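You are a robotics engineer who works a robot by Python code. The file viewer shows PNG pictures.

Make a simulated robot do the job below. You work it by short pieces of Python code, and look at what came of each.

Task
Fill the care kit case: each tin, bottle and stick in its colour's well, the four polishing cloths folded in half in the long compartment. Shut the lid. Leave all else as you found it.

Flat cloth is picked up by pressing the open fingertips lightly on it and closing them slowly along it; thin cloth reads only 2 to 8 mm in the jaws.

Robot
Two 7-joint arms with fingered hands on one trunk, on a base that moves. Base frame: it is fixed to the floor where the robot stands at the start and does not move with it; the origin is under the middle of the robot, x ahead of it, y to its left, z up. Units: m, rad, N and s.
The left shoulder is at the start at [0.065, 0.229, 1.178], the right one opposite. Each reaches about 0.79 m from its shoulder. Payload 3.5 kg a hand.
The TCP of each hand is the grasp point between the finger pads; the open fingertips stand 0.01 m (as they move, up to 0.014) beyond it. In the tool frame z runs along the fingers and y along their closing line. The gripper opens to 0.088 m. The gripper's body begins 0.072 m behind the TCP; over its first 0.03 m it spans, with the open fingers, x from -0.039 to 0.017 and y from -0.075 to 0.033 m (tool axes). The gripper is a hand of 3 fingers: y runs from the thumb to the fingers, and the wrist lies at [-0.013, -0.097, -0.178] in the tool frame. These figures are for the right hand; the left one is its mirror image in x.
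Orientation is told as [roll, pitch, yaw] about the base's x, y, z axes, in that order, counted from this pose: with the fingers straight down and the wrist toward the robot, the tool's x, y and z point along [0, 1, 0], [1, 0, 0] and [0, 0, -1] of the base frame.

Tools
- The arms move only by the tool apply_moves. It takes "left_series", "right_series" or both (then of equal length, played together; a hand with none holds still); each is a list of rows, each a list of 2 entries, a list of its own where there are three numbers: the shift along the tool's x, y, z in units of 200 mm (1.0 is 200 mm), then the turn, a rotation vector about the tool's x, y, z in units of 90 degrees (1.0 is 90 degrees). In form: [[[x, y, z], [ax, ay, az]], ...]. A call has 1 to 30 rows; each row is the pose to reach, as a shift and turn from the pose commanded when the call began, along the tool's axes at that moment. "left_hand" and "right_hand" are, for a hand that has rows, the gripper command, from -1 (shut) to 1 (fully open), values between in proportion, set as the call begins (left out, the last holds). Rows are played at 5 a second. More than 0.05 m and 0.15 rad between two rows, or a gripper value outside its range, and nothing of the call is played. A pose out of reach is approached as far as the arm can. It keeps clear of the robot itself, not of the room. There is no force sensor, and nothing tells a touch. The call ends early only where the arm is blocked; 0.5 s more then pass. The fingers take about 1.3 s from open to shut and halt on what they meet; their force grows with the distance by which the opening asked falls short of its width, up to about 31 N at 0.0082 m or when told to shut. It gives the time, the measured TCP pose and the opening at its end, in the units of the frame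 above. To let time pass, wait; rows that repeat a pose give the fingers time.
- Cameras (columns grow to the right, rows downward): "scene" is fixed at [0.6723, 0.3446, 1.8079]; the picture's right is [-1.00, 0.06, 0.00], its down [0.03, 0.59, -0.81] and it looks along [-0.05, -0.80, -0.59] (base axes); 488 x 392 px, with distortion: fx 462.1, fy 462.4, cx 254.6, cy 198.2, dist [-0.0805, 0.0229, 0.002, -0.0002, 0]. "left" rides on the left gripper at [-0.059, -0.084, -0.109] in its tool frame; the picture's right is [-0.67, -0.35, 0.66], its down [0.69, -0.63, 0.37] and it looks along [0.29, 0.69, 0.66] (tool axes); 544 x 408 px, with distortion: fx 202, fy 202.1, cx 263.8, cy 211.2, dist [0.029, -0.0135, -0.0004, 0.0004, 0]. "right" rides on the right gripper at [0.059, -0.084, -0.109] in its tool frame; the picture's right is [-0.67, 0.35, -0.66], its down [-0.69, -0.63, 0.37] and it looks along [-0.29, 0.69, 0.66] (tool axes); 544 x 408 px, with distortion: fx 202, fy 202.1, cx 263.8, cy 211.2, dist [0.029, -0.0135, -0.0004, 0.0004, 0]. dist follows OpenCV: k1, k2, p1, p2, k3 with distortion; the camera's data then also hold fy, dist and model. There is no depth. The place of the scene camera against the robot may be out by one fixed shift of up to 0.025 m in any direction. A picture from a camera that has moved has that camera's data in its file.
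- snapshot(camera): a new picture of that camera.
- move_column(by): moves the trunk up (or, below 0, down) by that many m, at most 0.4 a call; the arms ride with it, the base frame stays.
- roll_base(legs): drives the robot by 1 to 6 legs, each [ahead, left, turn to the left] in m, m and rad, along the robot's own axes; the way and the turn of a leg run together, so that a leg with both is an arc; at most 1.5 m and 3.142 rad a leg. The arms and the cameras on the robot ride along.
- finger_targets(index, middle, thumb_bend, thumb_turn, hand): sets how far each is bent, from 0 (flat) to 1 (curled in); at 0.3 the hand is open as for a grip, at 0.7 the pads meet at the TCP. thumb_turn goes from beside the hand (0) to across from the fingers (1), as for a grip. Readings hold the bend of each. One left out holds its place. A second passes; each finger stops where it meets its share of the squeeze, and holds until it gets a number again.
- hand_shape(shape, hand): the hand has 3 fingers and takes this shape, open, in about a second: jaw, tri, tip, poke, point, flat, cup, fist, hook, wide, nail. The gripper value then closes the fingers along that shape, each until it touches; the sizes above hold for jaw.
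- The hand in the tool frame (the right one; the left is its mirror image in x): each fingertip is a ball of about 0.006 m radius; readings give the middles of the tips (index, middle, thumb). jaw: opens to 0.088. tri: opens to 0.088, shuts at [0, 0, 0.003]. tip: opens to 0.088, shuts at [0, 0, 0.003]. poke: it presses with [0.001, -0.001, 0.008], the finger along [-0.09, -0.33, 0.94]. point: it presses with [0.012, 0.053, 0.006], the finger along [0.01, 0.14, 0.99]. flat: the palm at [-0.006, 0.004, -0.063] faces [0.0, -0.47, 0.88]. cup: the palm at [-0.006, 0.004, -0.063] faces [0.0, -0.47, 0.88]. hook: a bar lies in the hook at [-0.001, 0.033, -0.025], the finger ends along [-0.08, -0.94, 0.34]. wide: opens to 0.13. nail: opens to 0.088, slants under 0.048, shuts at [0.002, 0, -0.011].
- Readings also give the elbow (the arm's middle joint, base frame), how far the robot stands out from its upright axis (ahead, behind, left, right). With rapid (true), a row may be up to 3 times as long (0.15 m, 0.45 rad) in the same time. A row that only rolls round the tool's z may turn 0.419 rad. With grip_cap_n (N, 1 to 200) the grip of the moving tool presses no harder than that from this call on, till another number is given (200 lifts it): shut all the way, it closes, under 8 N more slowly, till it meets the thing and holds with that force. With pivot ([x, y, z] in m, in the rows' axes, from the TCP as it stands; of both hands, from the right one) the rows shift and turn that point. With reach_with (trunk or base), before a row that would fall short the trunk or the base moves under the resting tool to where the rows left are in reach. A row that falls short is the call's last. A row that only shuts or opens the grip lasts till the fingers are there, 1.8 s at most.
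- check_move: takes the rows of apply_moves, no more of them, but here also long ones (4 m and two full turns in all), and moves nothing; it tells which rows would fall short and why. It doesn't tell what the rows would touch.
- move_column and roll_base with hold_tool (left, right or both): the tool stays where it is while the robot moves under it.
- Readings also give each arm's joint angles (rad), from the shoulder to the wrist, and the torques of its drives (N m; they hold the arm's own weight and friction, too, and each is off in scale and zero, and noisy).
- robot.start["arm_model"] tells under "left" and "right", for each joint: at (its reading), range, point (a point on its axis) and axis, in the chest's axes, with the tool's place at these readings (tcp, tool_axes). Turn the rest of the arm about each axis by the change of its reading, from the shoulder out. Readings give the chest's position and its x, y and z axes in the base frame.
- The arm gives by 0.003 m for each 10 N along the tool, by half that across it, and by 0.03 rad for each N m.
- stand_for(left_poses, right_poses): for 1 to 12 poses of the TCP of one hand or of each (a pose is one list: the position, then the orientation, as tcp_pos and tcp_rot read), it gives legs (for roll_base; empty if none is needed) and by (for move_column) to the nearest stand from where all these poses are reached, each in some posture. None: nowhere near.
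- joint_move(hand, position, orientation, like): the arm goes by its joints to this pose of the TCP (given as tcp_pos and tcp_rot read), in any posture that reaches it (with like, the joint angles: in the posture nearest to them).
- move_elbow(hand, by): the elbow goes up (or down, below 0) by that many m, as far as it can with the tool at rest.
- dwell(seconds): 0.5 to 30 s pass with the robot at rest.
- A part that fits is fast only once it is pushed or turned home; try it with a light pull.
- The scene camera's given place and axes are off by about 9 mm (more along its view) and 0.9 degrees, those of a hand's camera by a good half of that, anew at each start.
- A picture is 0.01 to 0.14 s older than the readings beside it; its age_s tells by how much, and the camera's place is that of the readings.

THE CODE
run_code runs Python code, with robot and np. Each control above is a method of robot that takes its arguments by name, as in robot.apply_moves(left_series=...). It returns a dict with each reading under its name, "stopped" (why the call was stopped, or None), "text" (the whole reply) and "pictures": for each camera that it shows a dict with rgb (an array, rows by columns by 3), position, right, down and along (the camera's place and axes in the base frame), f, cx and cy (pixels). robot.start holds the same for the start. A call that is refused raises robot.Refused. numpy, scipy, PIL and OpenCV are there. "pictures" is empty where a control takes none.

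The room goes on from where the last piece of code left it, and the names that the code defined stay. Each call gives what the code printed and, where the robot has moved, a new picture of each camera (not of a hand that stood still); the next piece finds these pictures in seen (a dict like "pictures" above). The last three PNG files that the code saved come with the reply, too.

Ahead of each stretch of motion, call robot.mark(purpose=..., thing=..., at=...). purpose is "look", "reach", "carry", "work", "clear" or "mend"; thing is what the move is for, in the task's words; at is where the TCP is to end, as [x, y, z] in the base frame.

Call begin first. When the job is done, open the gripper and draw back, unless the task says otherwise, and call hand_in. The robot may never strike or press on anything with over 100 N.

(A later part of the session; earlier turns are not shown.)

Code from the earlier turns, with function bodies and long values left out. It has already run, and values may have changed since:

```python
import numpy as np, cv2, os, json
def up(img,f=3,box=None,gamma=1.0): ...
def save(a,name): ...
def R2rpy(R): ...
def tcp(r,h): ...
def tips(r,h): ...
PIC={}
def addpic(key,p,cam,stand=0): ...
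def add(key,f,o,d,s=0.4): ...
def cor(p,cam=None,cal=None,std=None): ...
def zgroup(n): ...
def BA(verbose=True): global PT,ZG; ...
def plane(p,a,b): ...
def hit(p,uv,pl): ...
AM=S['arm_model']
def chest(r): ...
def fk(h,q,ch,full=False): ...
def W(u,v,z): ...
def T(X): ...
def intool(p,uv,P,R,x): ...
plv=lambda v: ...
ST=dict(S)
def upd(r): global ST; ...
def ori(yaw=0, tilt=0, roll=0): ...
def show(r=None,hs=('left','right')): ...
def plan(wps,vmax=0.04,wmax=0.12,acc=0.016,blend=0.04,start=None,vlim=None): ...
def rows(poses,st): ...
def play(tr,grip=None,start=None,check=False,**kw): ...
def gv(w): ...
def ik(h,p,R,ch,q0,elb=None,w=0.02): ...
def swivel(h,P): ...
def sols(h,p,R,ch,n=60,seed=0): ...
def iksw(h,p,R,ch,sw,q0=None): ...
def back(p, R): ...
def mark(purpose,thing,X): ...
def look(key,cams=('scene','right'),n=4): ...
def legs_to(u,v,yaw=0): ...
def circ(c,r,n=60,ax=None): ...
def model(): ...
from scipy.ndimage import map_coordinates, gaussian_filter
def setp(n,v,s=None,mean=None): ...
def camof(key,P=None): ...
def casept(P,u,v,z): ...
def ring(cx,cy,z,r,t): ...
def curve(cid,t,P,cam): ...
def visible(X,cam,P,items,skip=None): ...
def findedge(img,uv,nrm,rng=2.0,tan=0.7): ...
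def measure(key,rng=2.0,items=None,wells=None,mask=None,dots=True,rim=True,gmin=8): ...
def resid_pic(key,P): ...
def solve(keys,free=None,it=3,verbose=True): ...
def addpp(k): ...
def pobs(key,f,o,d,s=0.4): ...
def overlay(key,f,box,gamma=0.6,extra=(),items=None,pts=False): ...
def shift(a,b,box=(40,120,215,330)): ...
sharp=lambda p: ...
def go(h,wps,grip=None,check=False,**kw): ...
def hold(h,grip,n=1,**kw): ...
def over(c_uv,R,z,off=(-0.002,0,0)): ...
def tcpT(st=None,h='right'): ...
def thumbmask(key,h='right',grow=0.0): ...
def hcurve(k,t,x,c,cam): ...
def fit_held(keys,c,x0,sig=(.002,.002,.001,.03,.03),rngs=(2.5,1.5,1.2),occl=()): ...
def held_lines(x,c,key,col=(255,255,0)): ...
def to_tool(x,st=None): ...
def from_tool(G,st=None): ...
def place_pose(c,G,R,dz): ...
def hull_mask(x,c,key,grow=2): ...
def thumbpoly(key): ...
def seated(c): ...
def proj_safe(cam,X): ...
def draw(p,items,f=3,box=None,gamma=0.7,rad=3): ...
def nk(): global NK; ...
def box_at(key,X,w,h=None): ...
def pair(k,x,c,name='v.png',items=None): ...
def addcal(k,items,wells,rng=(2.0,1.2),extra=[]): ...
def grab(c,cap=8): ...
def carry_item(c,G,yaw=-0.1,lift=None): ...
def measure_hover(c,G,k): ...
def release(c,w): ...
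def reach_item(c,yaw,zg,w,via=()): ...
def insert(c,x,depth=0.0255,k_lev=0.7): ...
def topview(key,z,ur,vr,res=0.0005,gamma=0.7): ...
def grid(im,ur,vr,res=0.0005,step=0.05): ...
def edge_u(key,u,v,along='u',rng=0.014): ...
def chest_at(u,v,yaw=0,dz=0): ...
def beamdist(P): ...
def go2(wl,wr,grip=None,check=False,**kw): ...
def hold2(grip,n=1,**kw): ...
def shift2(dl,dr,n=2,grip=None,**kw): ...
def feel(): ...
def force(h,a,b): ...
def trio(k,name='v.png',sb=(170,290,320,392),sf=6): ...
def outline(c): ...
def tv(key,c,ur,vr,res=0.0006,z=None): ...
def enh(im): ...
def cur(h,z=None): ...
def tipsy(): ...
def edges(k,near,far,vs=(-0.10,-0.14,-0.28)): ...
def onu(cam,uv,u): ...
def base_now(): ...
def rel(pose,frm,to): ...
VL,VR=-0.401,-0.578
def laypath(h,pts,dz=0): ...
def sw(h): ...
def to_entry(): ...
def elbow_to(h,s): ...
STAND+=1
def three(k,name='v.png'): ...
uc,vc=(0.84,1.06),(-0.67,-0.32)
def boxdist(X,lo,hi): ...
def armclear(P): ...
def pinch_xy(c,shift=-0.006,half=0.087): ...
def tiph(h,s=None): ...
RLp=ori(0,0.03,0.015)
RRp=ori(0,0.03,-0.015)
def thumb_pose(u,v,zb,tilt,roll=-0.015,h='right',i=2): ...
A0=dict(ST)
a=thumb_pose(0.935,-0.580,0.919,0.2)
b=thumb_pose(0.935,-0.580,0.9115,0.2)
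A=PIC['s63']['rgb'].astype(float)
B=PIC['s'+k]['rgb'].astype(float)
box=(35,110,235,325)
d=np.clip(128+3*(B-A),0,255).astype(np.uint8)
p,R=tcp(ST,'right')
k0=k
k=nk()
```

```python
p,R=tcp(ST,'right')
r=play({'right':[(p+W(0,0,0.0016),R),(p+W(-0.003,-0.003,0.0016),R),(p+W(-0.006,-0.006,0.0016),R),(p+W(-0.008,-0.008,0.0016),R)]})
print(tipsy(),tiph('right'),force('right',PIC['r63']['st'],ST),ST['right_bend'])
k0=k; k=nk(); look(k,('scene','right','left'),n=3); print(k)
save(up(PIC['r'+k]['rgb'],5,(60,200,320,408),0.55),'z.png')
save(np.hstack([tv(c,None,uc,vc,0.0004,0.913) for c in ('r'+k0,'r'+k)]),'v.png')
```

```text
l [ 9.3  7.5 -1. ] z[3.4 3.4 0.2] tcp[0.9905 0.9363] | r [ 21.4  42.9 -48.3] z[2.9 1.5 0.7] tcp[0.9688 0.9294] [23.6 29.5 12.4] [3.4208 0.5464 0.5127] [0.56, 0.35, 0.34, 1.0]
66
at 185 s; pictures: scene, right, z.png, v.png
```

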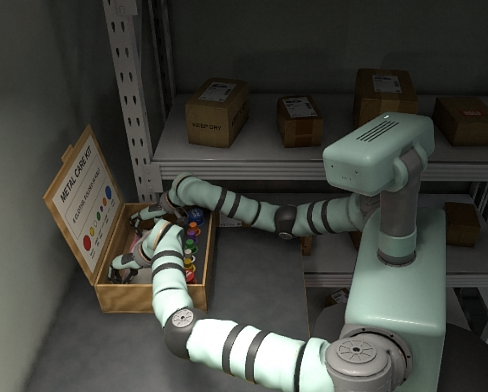

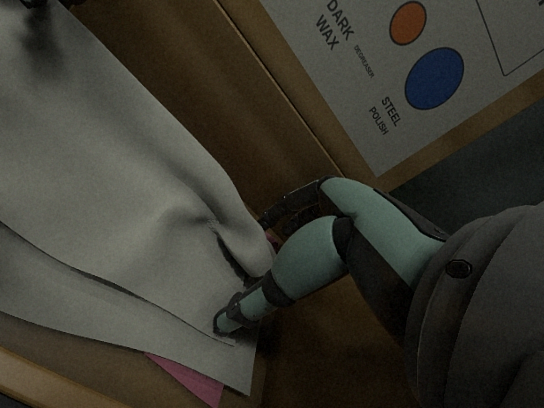

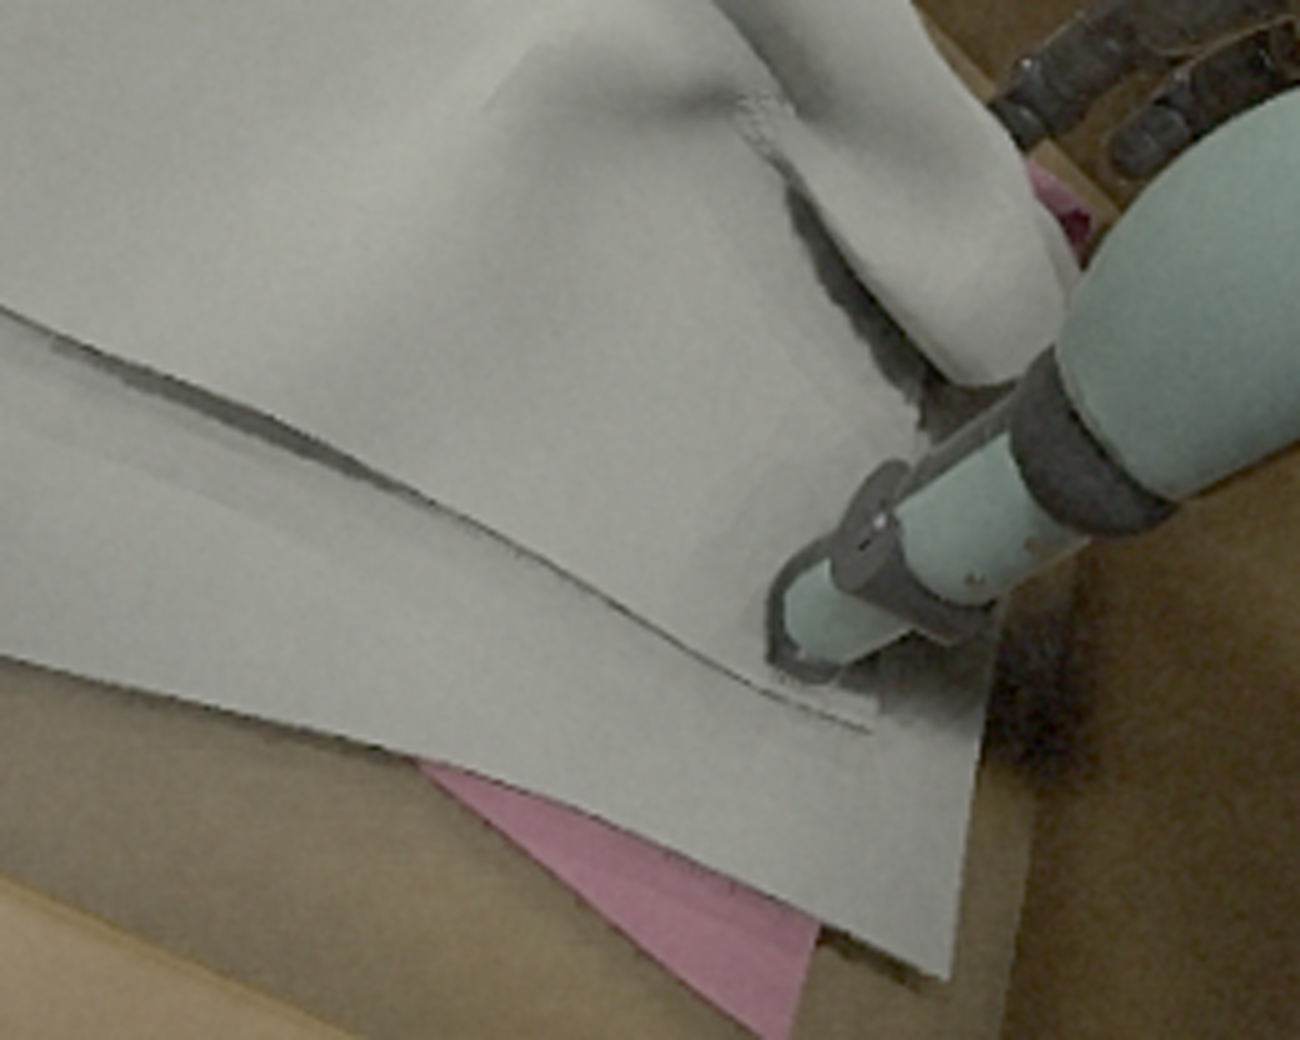

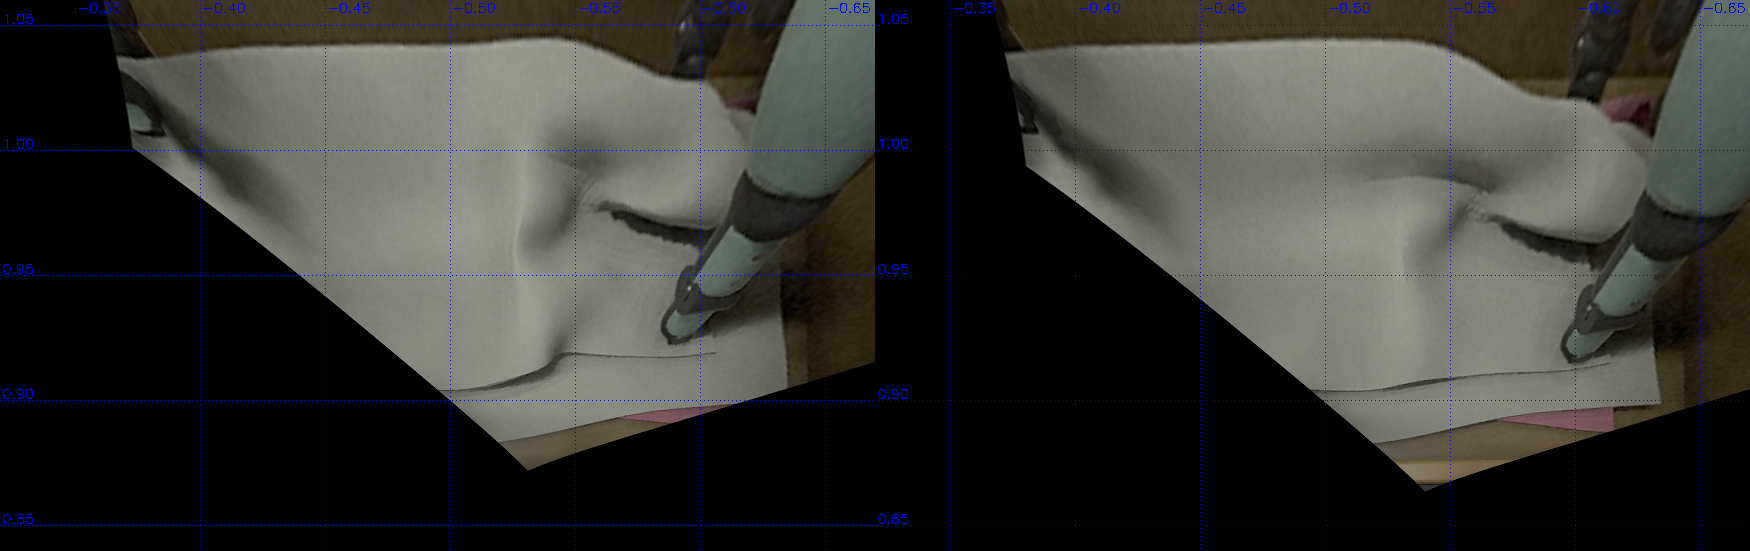

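```python
def reach_ok(h,pos,R,stand,sws):
    ch=chest_at(*stand); best=None
    for s_ in sws:
        q,e1,e2,P=iksw(h,W(*pos),R,ch,s_,np.array(ST[h+'_joint angles']))
        rg=np.array(AM[h]['range']); m=np.minimum(q-rg[:,0],rg[:,1]-q).min()
        if e1<0.001 and e2<0.005 and (best is None or m>best[0]): best=(round(m,2),s_,np.round(q,2),np.round(T(P[3]),2))
    return best
for c,stands in(('yellow',[base_now(),(0.33,-0.19,0.0),(0.30,-0.15,0.0),(0.30,-0.15,0.15),(0.226,-0.042,0)]),('green',[base_now(),(0.36,-0.10,0),(0.36,-0.15,0.2),(0.36,-0.05,0.1),(0.34,0.05,0)])):
    pl,pr=pinch_xy(c,shift=0.002); print(c,pl,pr)
    for sd in stands:
        print(np.round(sd,2),'L',reach_ok('left',(*pl,0.9085),RLp,sd,(50,75)),'R',reach_ok('right',(*pr,0.9085),RRp,sd,(40,60,80)))
```

```text
yellow (0.7055, 0.176) (0.7012999999999999, 0.0020000000000000018)
[ 0.35 -0.2  -0.3 ] L None R None
[ 0.33 -0.19  0.  ] L (np.float64(0.05), 75, array([ 2.13,  1.95, -2.52,  2.4 ,  0.79, -0.8 ,  1.52]), array([0.41, 0.34, 1.23])) R (np.float64(0.32), 80, array([ 1.57, -0.08, -1.32,  1.51,  1.47, -2.22,  2.6 ]), array([ 0.66, -0.29,  1.09]))
[ 0.3  -0.15  0.  ] L (np.float64(0.16), 50, array([ 0.15,  0.85,  0.1 ,  2.36,  1.27, -1.89,  1.14]), array([0.39, 0.32, 0.95])) R (np.float64(0.46), 80, array([ 1.53,  0.06, -1.31,  1.62,  1.44, -2.19,  2.53]), array([ 0.65, -0.29,  1.09]))
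[ 0.3  -0.15  0.15] L (np.float64(0.27), 50, array([ 0.4 ,  0.83, -0.15,  2.25,  1.25, -1.87,  1.14]), array([0.39, 0.32, 0.95])) R (np.float64(0.28), 80, array([ 1.48,  0.22, -1.31,  1.75,  1.55, -2.33,  2.72]), array([ 0.68, -0.28,  1.08]))
[ 0.23 -0.04  0.  ] L (np.float64(0.35), 50, array([ 0.6 ,  0.76, -0.37,  2.17,  1.16, -2.02,  1.45]), array([0.43, 0.38, 0.96])) R (np.float64(0.73), 80, array([ 1.42,  0.42, -1.25,  1.79,  1.31, -2.01,  2.25]), array([ 0.59, -0.3 ,  1.08]))
green (0.9934999999999999, 0.176) (0.9876999999999999, 0.0020000000000000018)
[ 0.35 -0.2  -0.3 ] L (np.float64(0.95), 50, array([ 0.31,  1.  ,  0.27,  1.57,  1.24, -1.54,  0.68]), array([0.62, 0.23, 0.99])) R None
[ 0.36 -0.1   0.  ] L (np.float64(1.05), 50, array([ 0.89,  0.73, -0.38,  1.46,  1.08, -1.57,  0.93]), array([0.64, 0.29, 1.  ])) R (np.float64(0.45), 80, array([ 1.59,  0.05, -1.19,  0.76,  1.15, -1.41,  1.54]), array([ 0.71, -0.23,  1.11]))
[ 0.36 -0.15  0.2 ] L (np.float64(1.1), 75, array([ 1.27,  0.74, -0.95,  1.13,  1.29, -1.16,  0.78]), array([0.62, 0.27, 1.08])) R (np.float64(0.63), 80, array([ 1.53,  0.23, -1.18,  0.93,  1.16, -1.56,  1.74]), array([ 0.75, -0.26,  1.1 ]))
[ 0.36 -0.05  0.1 ] L (np.float64(1.15), 75, array([ 1.24,  0.75, -0.96,  1.35,  1.19, -1.32,  1.14]), array([0.65, 0.34, 1.08])) R (np.float64(0.81), 80, array([ 1.46,  0.41, -1.17,  1.21,  1.17, -1.57,  1.71]), array([ 0.75, -0.26,  1.09]))
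[0.34 0.05 0.  ] L (np.float64(1.05), 75, array([ 1.3 ,  0.65, -1.  ,  1.31,  1.14, -1.42,  1.35]), array([0.68, 0.38, 1.08])) R (np.float64(0.9), 80, array([ 1.42,  0.5 , -1.15,  1.22,  1.16, -1.43,  1.49]), array([ 0.7 , -0.23,  1.09]))
at 185 s; pictures: none, as the robot has not moved
```

```python
YS=(0.226,-0.042,0.0); pl,pr=pinch_xy('yellow',shift=0.002); B=base_now()
RL0=ori(0,0.02,0.015); RR0=ori(0,0.02,-0.015)
prel=rel(((*pl,1.05),RL0),YS,B); prer=rel(((*pr,1.05),RR0),YS,B); print(prel[0],prer[0])
mark('clear','white cloth',W(0.975,-0.49,1.055))
upd(robot.finger_targets(thumb_bend=0.3,hand='left'))
wl=[((0.989,VL,0.975),ori(0,0.15,0.015)),((0.975,VL,1.055),ori(0,0.10,0.015))]
wr=[((0.970,-0.593,0.975),ori(0,0.17,-0.015)),((0.968,-0.582,1.055),ori(0,0.10,-0.015))]
r=go2(wl,wr,vlim=[0.016,0.03],acc=0.01,blend=0.015); print(tipsy(),sw('right'))
k=nk(); look(k,('scene','right','left'),n=3); print(k)
save(np.hstack([tv(c+k,None,uc,vc,0.0005,0.914) for c in 'lrs']),'v.png')
```

```text
[ 0.8752 -0.1396  1.05  ] [ 0.819  -0.3043  1.05  ]
l [  7.1   7.5 -50.1] z[3.1 3.4 1.7] tcp[0.9757 1.0559] | r [ 21.4  42.9 -50.1] z[2.9 1.5 0.7] tcp[0.9686 1.0548] 24
67
at 188 s; pictures: scene, right, left
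```

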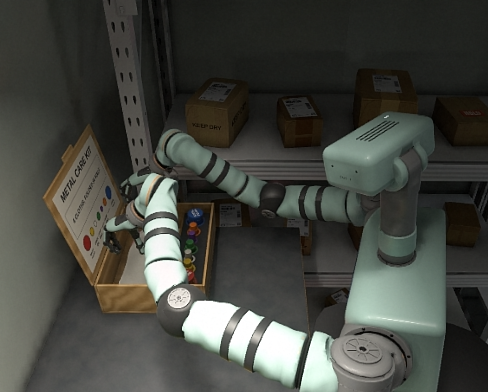

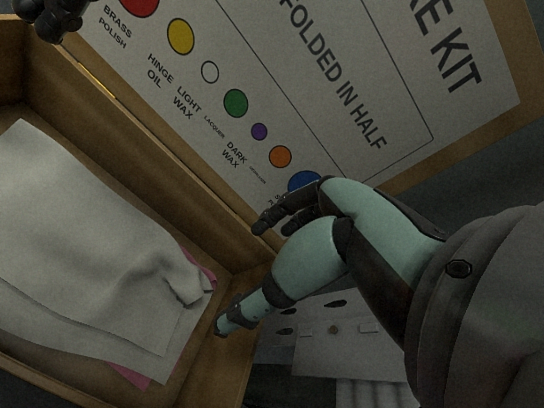

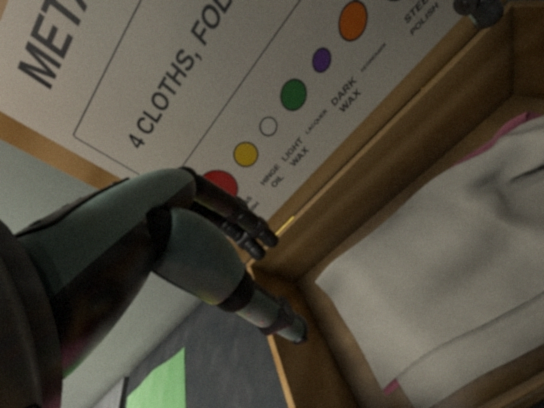

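View /tmp/v.png

```text
The path /tmp/v.png does not exist. Please provide a valid path.
```

```python
save(np.hstack([tv(c+k,None,uc,vc,0.0004,0.914) for c in 'lr']),'v1.png')
save(np.hstack([tv(c,None,(0.75,1.07),(-0.68,-0.31),0.0005,0.9995) for c in ('s56','s'+k)]),'v2.png')
```

```text
at 188 s; pictures: v1.png, v2.png
```

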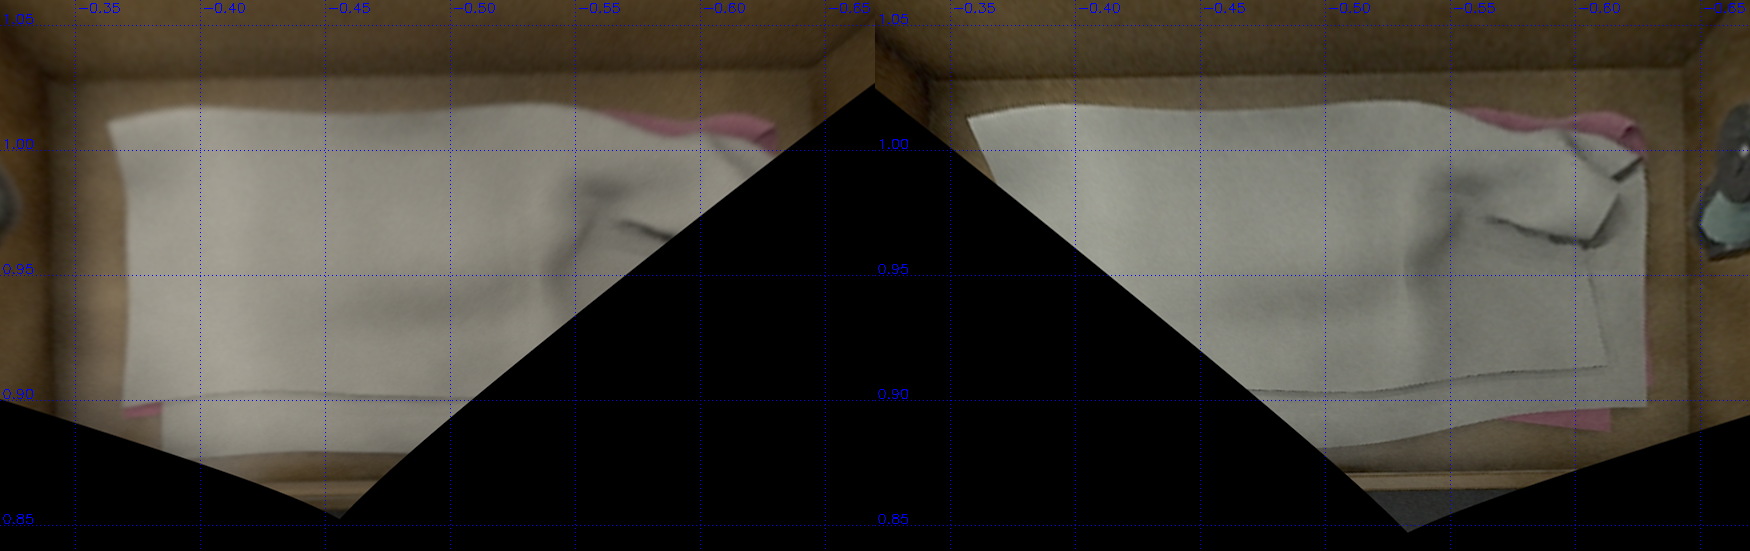

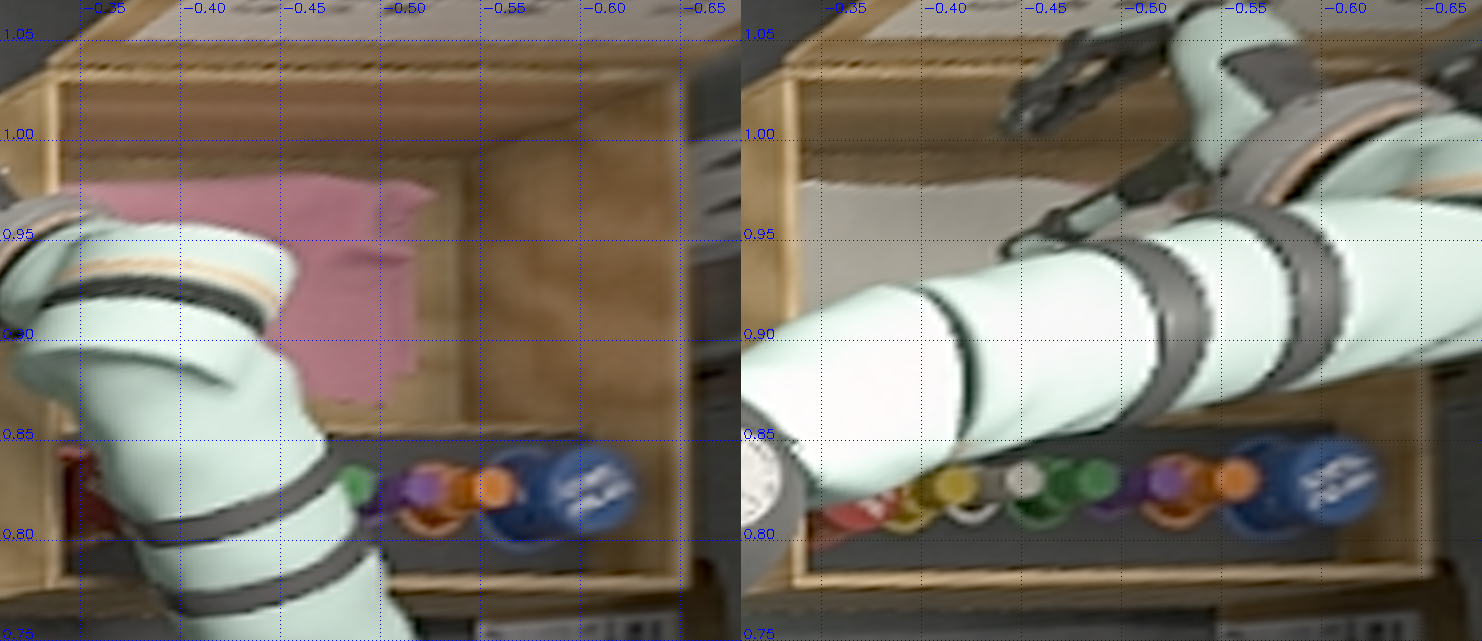

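```python
DU=0.004
mark('reach','yellow cloth',W(0.703,0.089,0.92))
kw=dict(vmax=0.04,acc=0.012,wmax=0.12)
r=go2([prel],[prer],check=True,**kw)
dl=rel(((*pl,0.92),RL0),YS,B); dr=rel(((*pr,0.92),RR0),YS,B)
r2=go2([prel,dl],[prer,dr],check=True,**kw)
print(legs_to(*YS))
```

```text
12 rows; every row is in reach
15 rows; every row is in reach
[[-0.15001496167089323, 0.14130049025463207, 0.3045]]
at 188 s; pictures: scene
```

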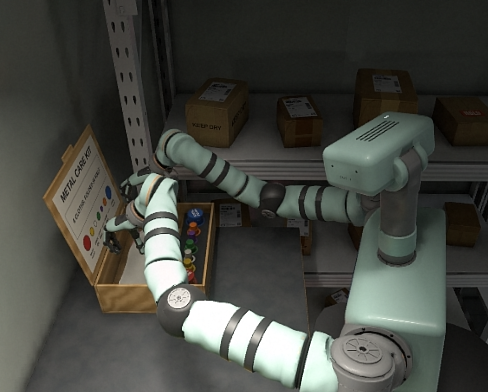

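```python
r=upd(robot.roll_base(legs=legs_to(*YS))); STAND+=1; print(r['stopped'],base_now())
upd(robot.finger_targets(index=0.69,middle=0.69,hand='right')); print(tipsy(),ST['right_bend'],ST['left_bend'])
k=nk(); look(k,('scene','right','left'),n=3); print(k)
ury=(0.53,0.83); vry=(-0.06,0.24)
save(np.hstack([tv(c+k,'yellow',ury,vry,0.0005) for c in 'lr']),'v1.png'); print(outline('yellow'))
```

```text
None (np.float64(0.23099690189551905), np.float64(-0.042134443329323215), -0.0005000000000000004)
l [  7.1   7.5 -50.1] z[3.1 3.4 1.7] tcp[0.8817 1.0556] | r [  7.2   6.9 -50.1] z[3.5 3.4 0.7] tcp[0.9287 1.0553] [0.7, 0.69, 0.34, 1.0] [0.69, 0.69, 0.34, 1.0]
68
[[ 0.549  -0.0298]
 [ 0.8036 -0.0364]
 [ 0.8084  0.2184]
 [ 0.5503  0.2217]
 [ 0.549  -0.0298]]
at 192 s; pictures: scene, right, left, v1.png
```

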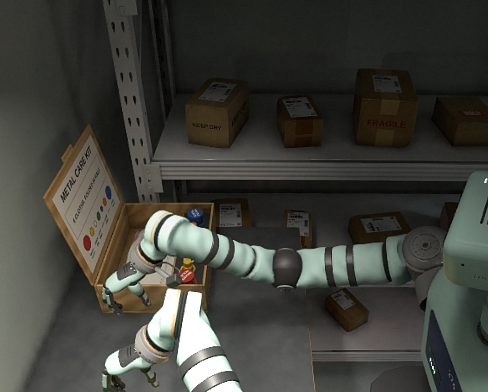

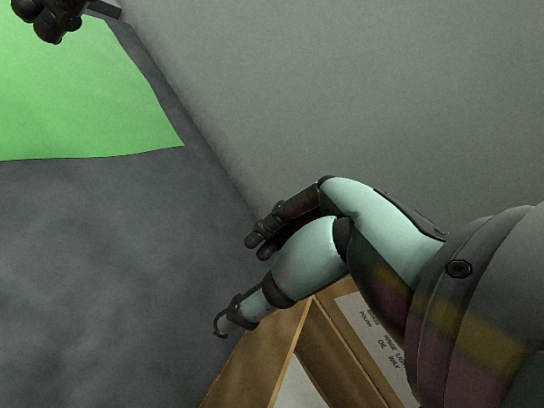

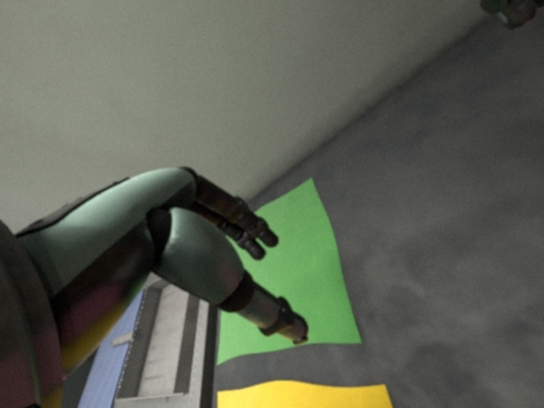

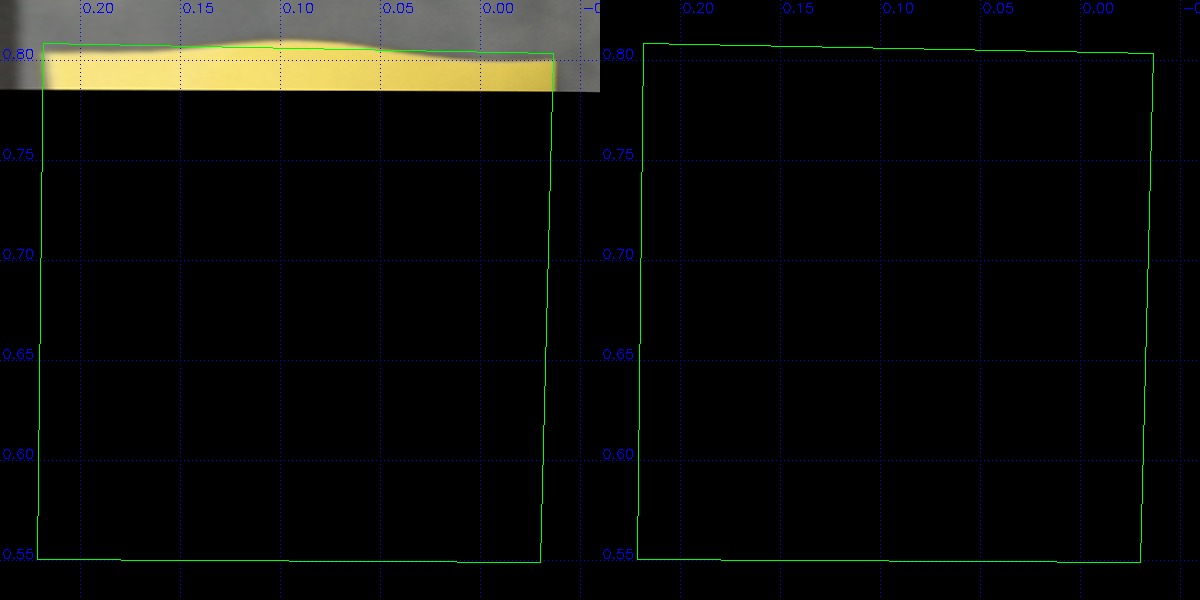

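```python
pl=(0.7045,0.178); pr=(0.7003,0.004)
wl=[((pl[0],pl[1],0.975),RL0),((pl[0],pl[1],0.922),RL0)]; wr=[((pr[0],pr[1],0.975),RR0),((pr[0],pr[1],0.922),RR0)]
kw=dict(vlim=[0.04,0.016],blend=[0.03,0],acc=0.012)
for s_ in (25,45,70): 
    q,e1,e2,P=iksw('right',W(*wr[-1][0]),RR0,chest(ST),s_,np.array(ST['right_joint angles'])); print(s_,round(e1,4),armclear(P),np.round(q,2))
r=go2(wl,wr,check=True,**kw); assert 'every row' in r['text']
r=go2(wl,wr,**kw); show(); print(tipsy(),sw('left'),sw('right'),tiph('left'),tiph('right'))
A0=dict(ST)
k=nk(); look(k,('scene','right','left'),n=2); print(k)
save(np.hstack([tv(c+k,'yellow',ury,vry,0.0005) for c in 'lr']),'v1.png')
edges(k,0.555,0.804,vs=(0.2,0.178,0.14,0.09,0.04,0.004,-0.02))
```

```text
25 0.0 [0.296 0.043] [ 0.88 -0.03 -0.64  1.81  0.9  -2.5   1.82]
45 0.0 [0.241 0.072] [ 1.05  0.18 -0.83  1.82  1.18 -2.46  2.09]
70 0.0 [0.2   0.151] [ 1.32  0.37 -1.11  1.83  1.35 -2.21  2.27]
14 rows; every row is in reach
left uvz [0.7041 0.1774 0.9214] rpy [ 0.017  -0.021   0.0015] w 0.0426 elbow [0.472 0.443 1.1  ] q [0.983, 1.218, -0.906, 2.251, 1.241, -1.648, 1.754]
right uvz [0.7004 0.0039 0.9207] rpy [-0.014  -0.021   0.0015] w 0.0426 elbow [ 0.559 -0.272  0.995] q [1.124, 0.246, -0.911, 1.834, 1.246, -2.402, 2.164]
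t 195.4 base [ 0.2311 -0.0423] -0.0005 chest [ 0.2454 -0.0376  1.1484] [0.9864, -0.0819, -0.1425] [0.52, 0.25, 0.55, 0.31]
l [  7.1   7.5 -50.1] z[3.1 3.4 1.7] tcp[0.7041 0.9214] | r [  7.2   6.9 -50.1] z[3.5 3.4 0.7] tcp[0.7004 0.9207] 85 53 [11.3 11.3 11.7] [10.2 10.5 12. ]
69
0.2 {'l': [nan, nan], 'r': [nan, 0.806], 's': [nan, nan]}
0.178 {'l': [nan, 0.8088], 'r': [nan, 0.8055], 's': [nan, nan]}
0.14 {'l': [nan, 0.8108], 'r': [nan, 0.8078], 's': [nan, nan]}
0.09 {'l': [nan, 0.8138], 'r': [nan, 0.8112], 's': [nan, nan]}
0.04 {'l': [nan, 0.8098], 'r': [nan, 0.8068], 's': [nan, nan]}
0.004 {'l': [nan, 0.8048], 'r': [nan, 0.8025], 's': [nan, nan]}
-0.02 {'l': [nan, 0.8045], 'r': [nan, nan], 's': [nan, nan]}
at 195 s; pictures: scene, right, left, v1.png
```

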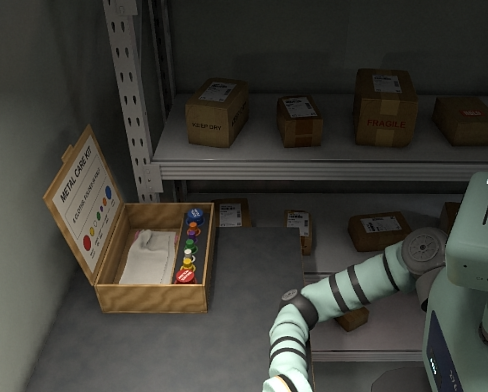

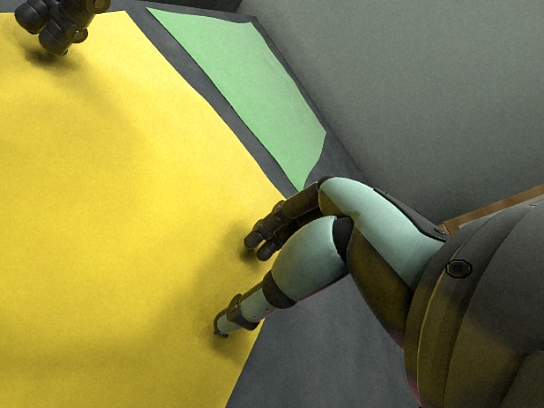

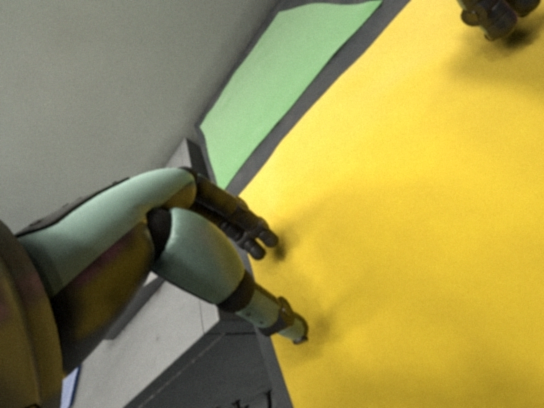

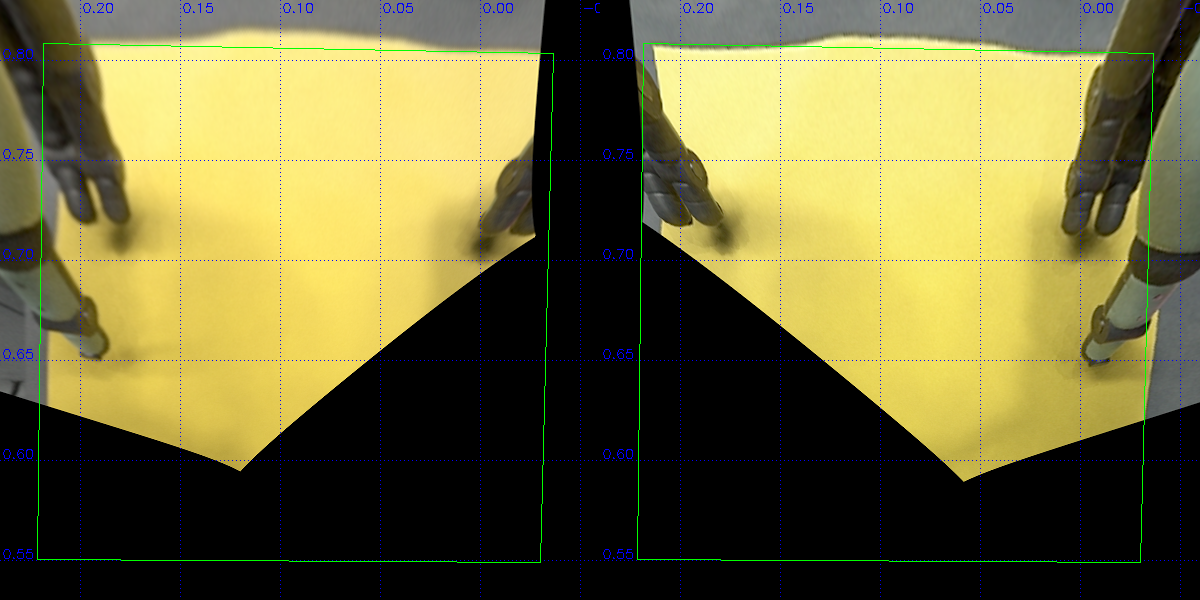

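```python
r=shift2((0.003,-0.003,-(tiph('left')[:2].min()+2.4)/1000),(0.003,-0.003,-(tiph('right')[:2].min()+2.4)/1000),n=3)
print(tipsy(),tiph('left'),tiph('right')); print('F',force('left',A0,ST),force('right',A0,ST))
```

```text
l [  6.2   6.4 -50.1] z[2.6 3.  1.7] tcp[0.7073 0.9101] | r [  7.2   6.9 -50.1] z[3.5 3.4 0.7] tcp[0.7031 0.9102] [0.5 0.4 0.3] [-0.2  0.1  1.3]
F [1.0355 3.7299 6.9097] [0.7214 1.5881 3.0051]
at 196 s; pictures: scene, right, left
```

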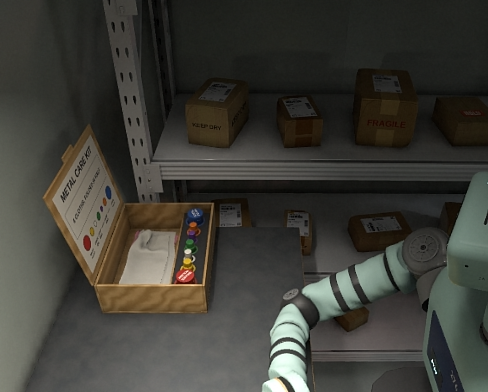

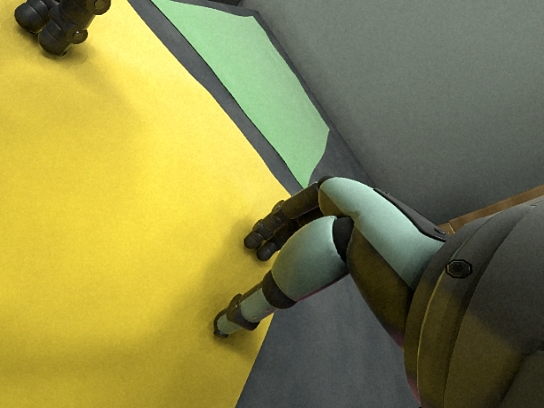

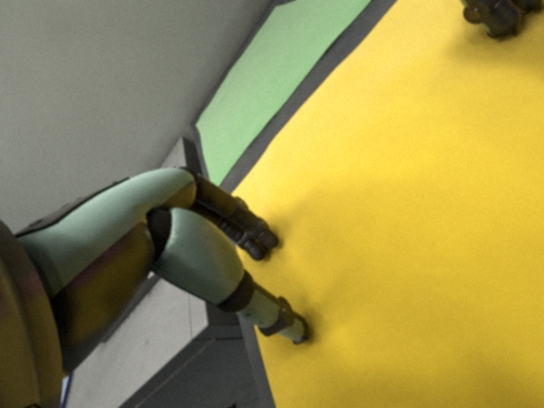

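```python
mark('work','yellow cloth',W(0.705,0.088,0.91))
upd(robot.finger_targets(thumb_bend=0.76,hand='right')); print(tipsy(),tiph('left'),tiph('right'))
upd(robot.finger_targets(thumb_bend=0.76,hand='left')); print(tipsy(),tiph('left'),tiph('right'))
k=nk(); look(k,('scene','right','left'),n=2); three(k,'z.png'); print(k)
save(np.hstack([tv(c+k,'yellow',ury,vry,0.0005) for c in 'lr']),'v1.png')
edges(k,0.59,0.804,vs=(0.2,0.178,0.14,0.09,0.04,0.004,-0.02))
```

```text
l [  6.2   6.4 -50.1] z[2.6 3.  1.7] tcp[0.7079 0.91  ] | r [ 7.2  6.1 -2.2] z[3.5 2.9 0.7] tcp[0.7029 0.91  ] [0.4 0.3 0.2] [-0.5  0.3  2.2]
l [ 7.2  6.4 -7. ] z[2.9 3.  1.6] tcp[0.7058 0.9104] | r [ 7.2  6.1 -0.8] z[3.5 2.9 1.7] tcp[0.7023 0.9102] [0.5 0.6 1.6] [-0.2  0.5  1.4]
70
0.2 {'l': [nan, nan], 'r': [nan, 0.8052], 's': [nan, nan]}
0.178 {'l': [nan, 0.8088], 'r': [nan, 0.805], 's': [nan, nan]}
0.14 {'l': [nan, 0.8112], 'r': [nan, 0.8075], 's': [nan, nan]}
0.09 {'l': [nan, 0.8138], 'r': [nan, 0.8108], 's': [nan, nan]}
0.04 {'l': [nan, 0.8115], 'r': [nan, 0.8078], 's': [nan, nan]}
0.004 {'l': [nan, 0.804], 'r': [nan, 0.8012], 's': [nan, nan]}
-0.02 {'l': [nan, nan], 'r': [nan, nan], 's': [nan, nan]}
at 199 s; pictures: scene, right, left, z.png, v1.png
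```

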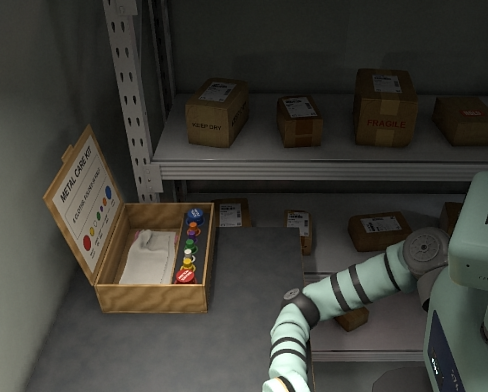

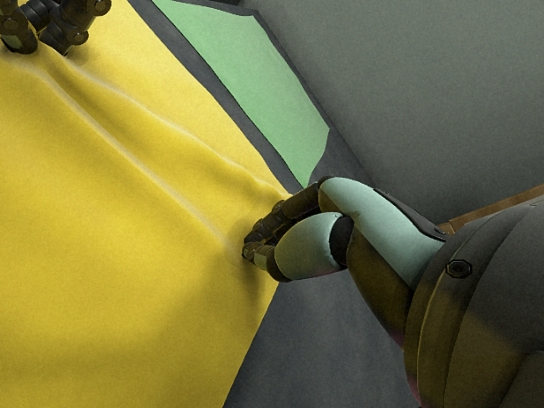

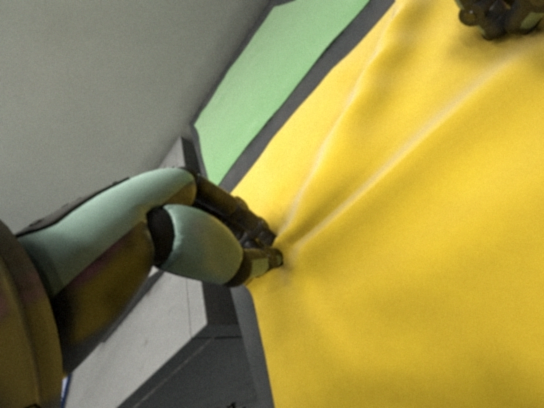

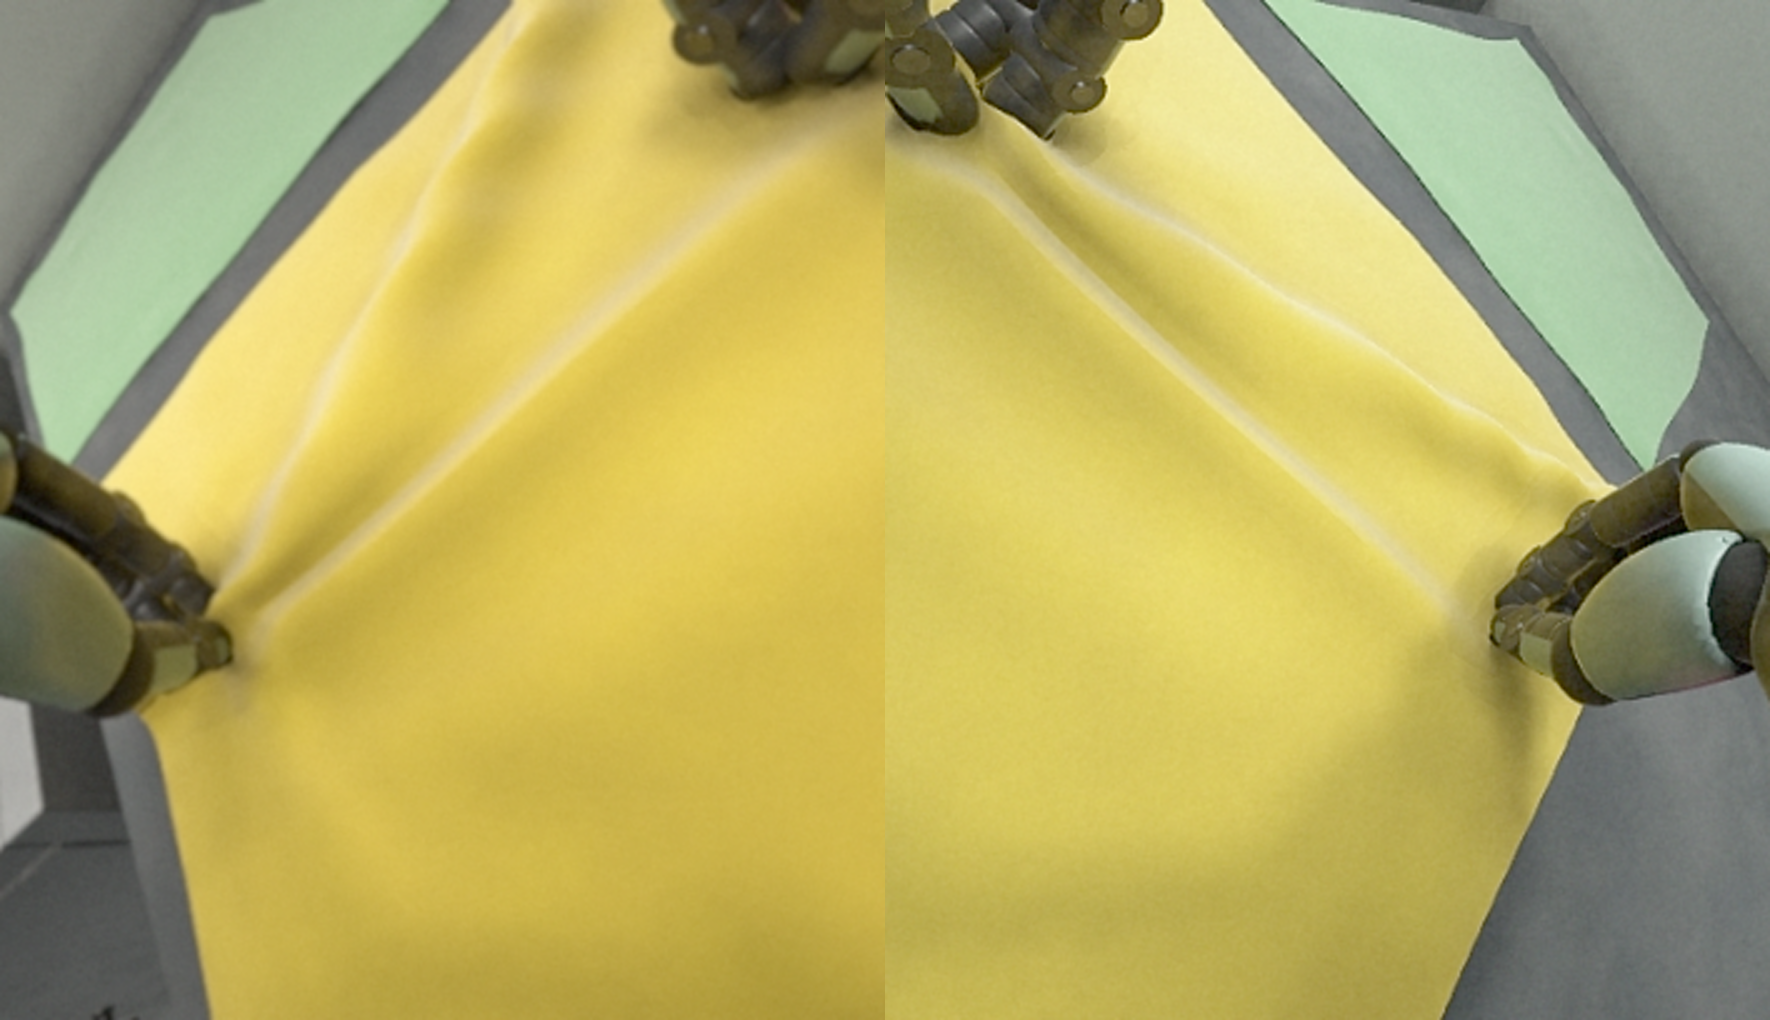

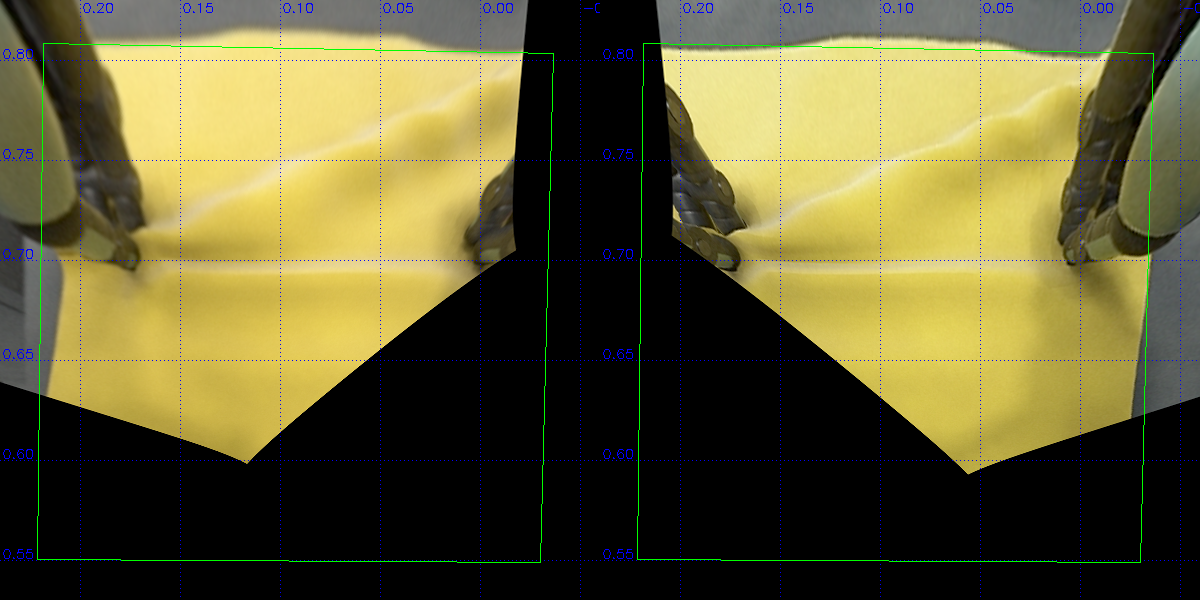

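```python
def enh(key,f,box):
    a=PIC[key]['rgb'][box[1]:box[3],box[0]:box[2]].astype(float); g=a[...,1]*0.6+a[...,2]*0.4
    lo,hi=np.percentile(g,25),np.percentile(g,99.5); g=np.clip((g-lo)/(hi-lo)*0.8+0.2,0,1)
    return cv2.resize((255*g).astype(np.uint8),None,fx=f,fy=f,interpolation=cv2.INTER_CUBIC)
save(np.hstack([up(PIC['r'+k]['rgb'],7,(0,0,130,110),0.8),up(PIC['l'+k]['rgb'],7,(210,200,340,310),0.8)]),'z.png')
rowsI=[]
for z in(0.902,0.912,0.922):
    a,b=[topview(c+k,z,(0.66,0.82),(-0.05,0.19),0.0004,1.0).astype(float) for c in 'lr']
    n=lambda x:np.clip(128+5*(x[...,2]-gaussian_filter(x[...,2],12)),0,255)
    rowsI.append(grid(np.dstack([n(a),n(b),n(b)]).astype(np.uint8),(0.66,0.82),(-0.05,0.19),0.0004))
save(np.hstack(rowsI),'v1.png')
```

```text
at 199 s; pictures: z.png, v1.png
```

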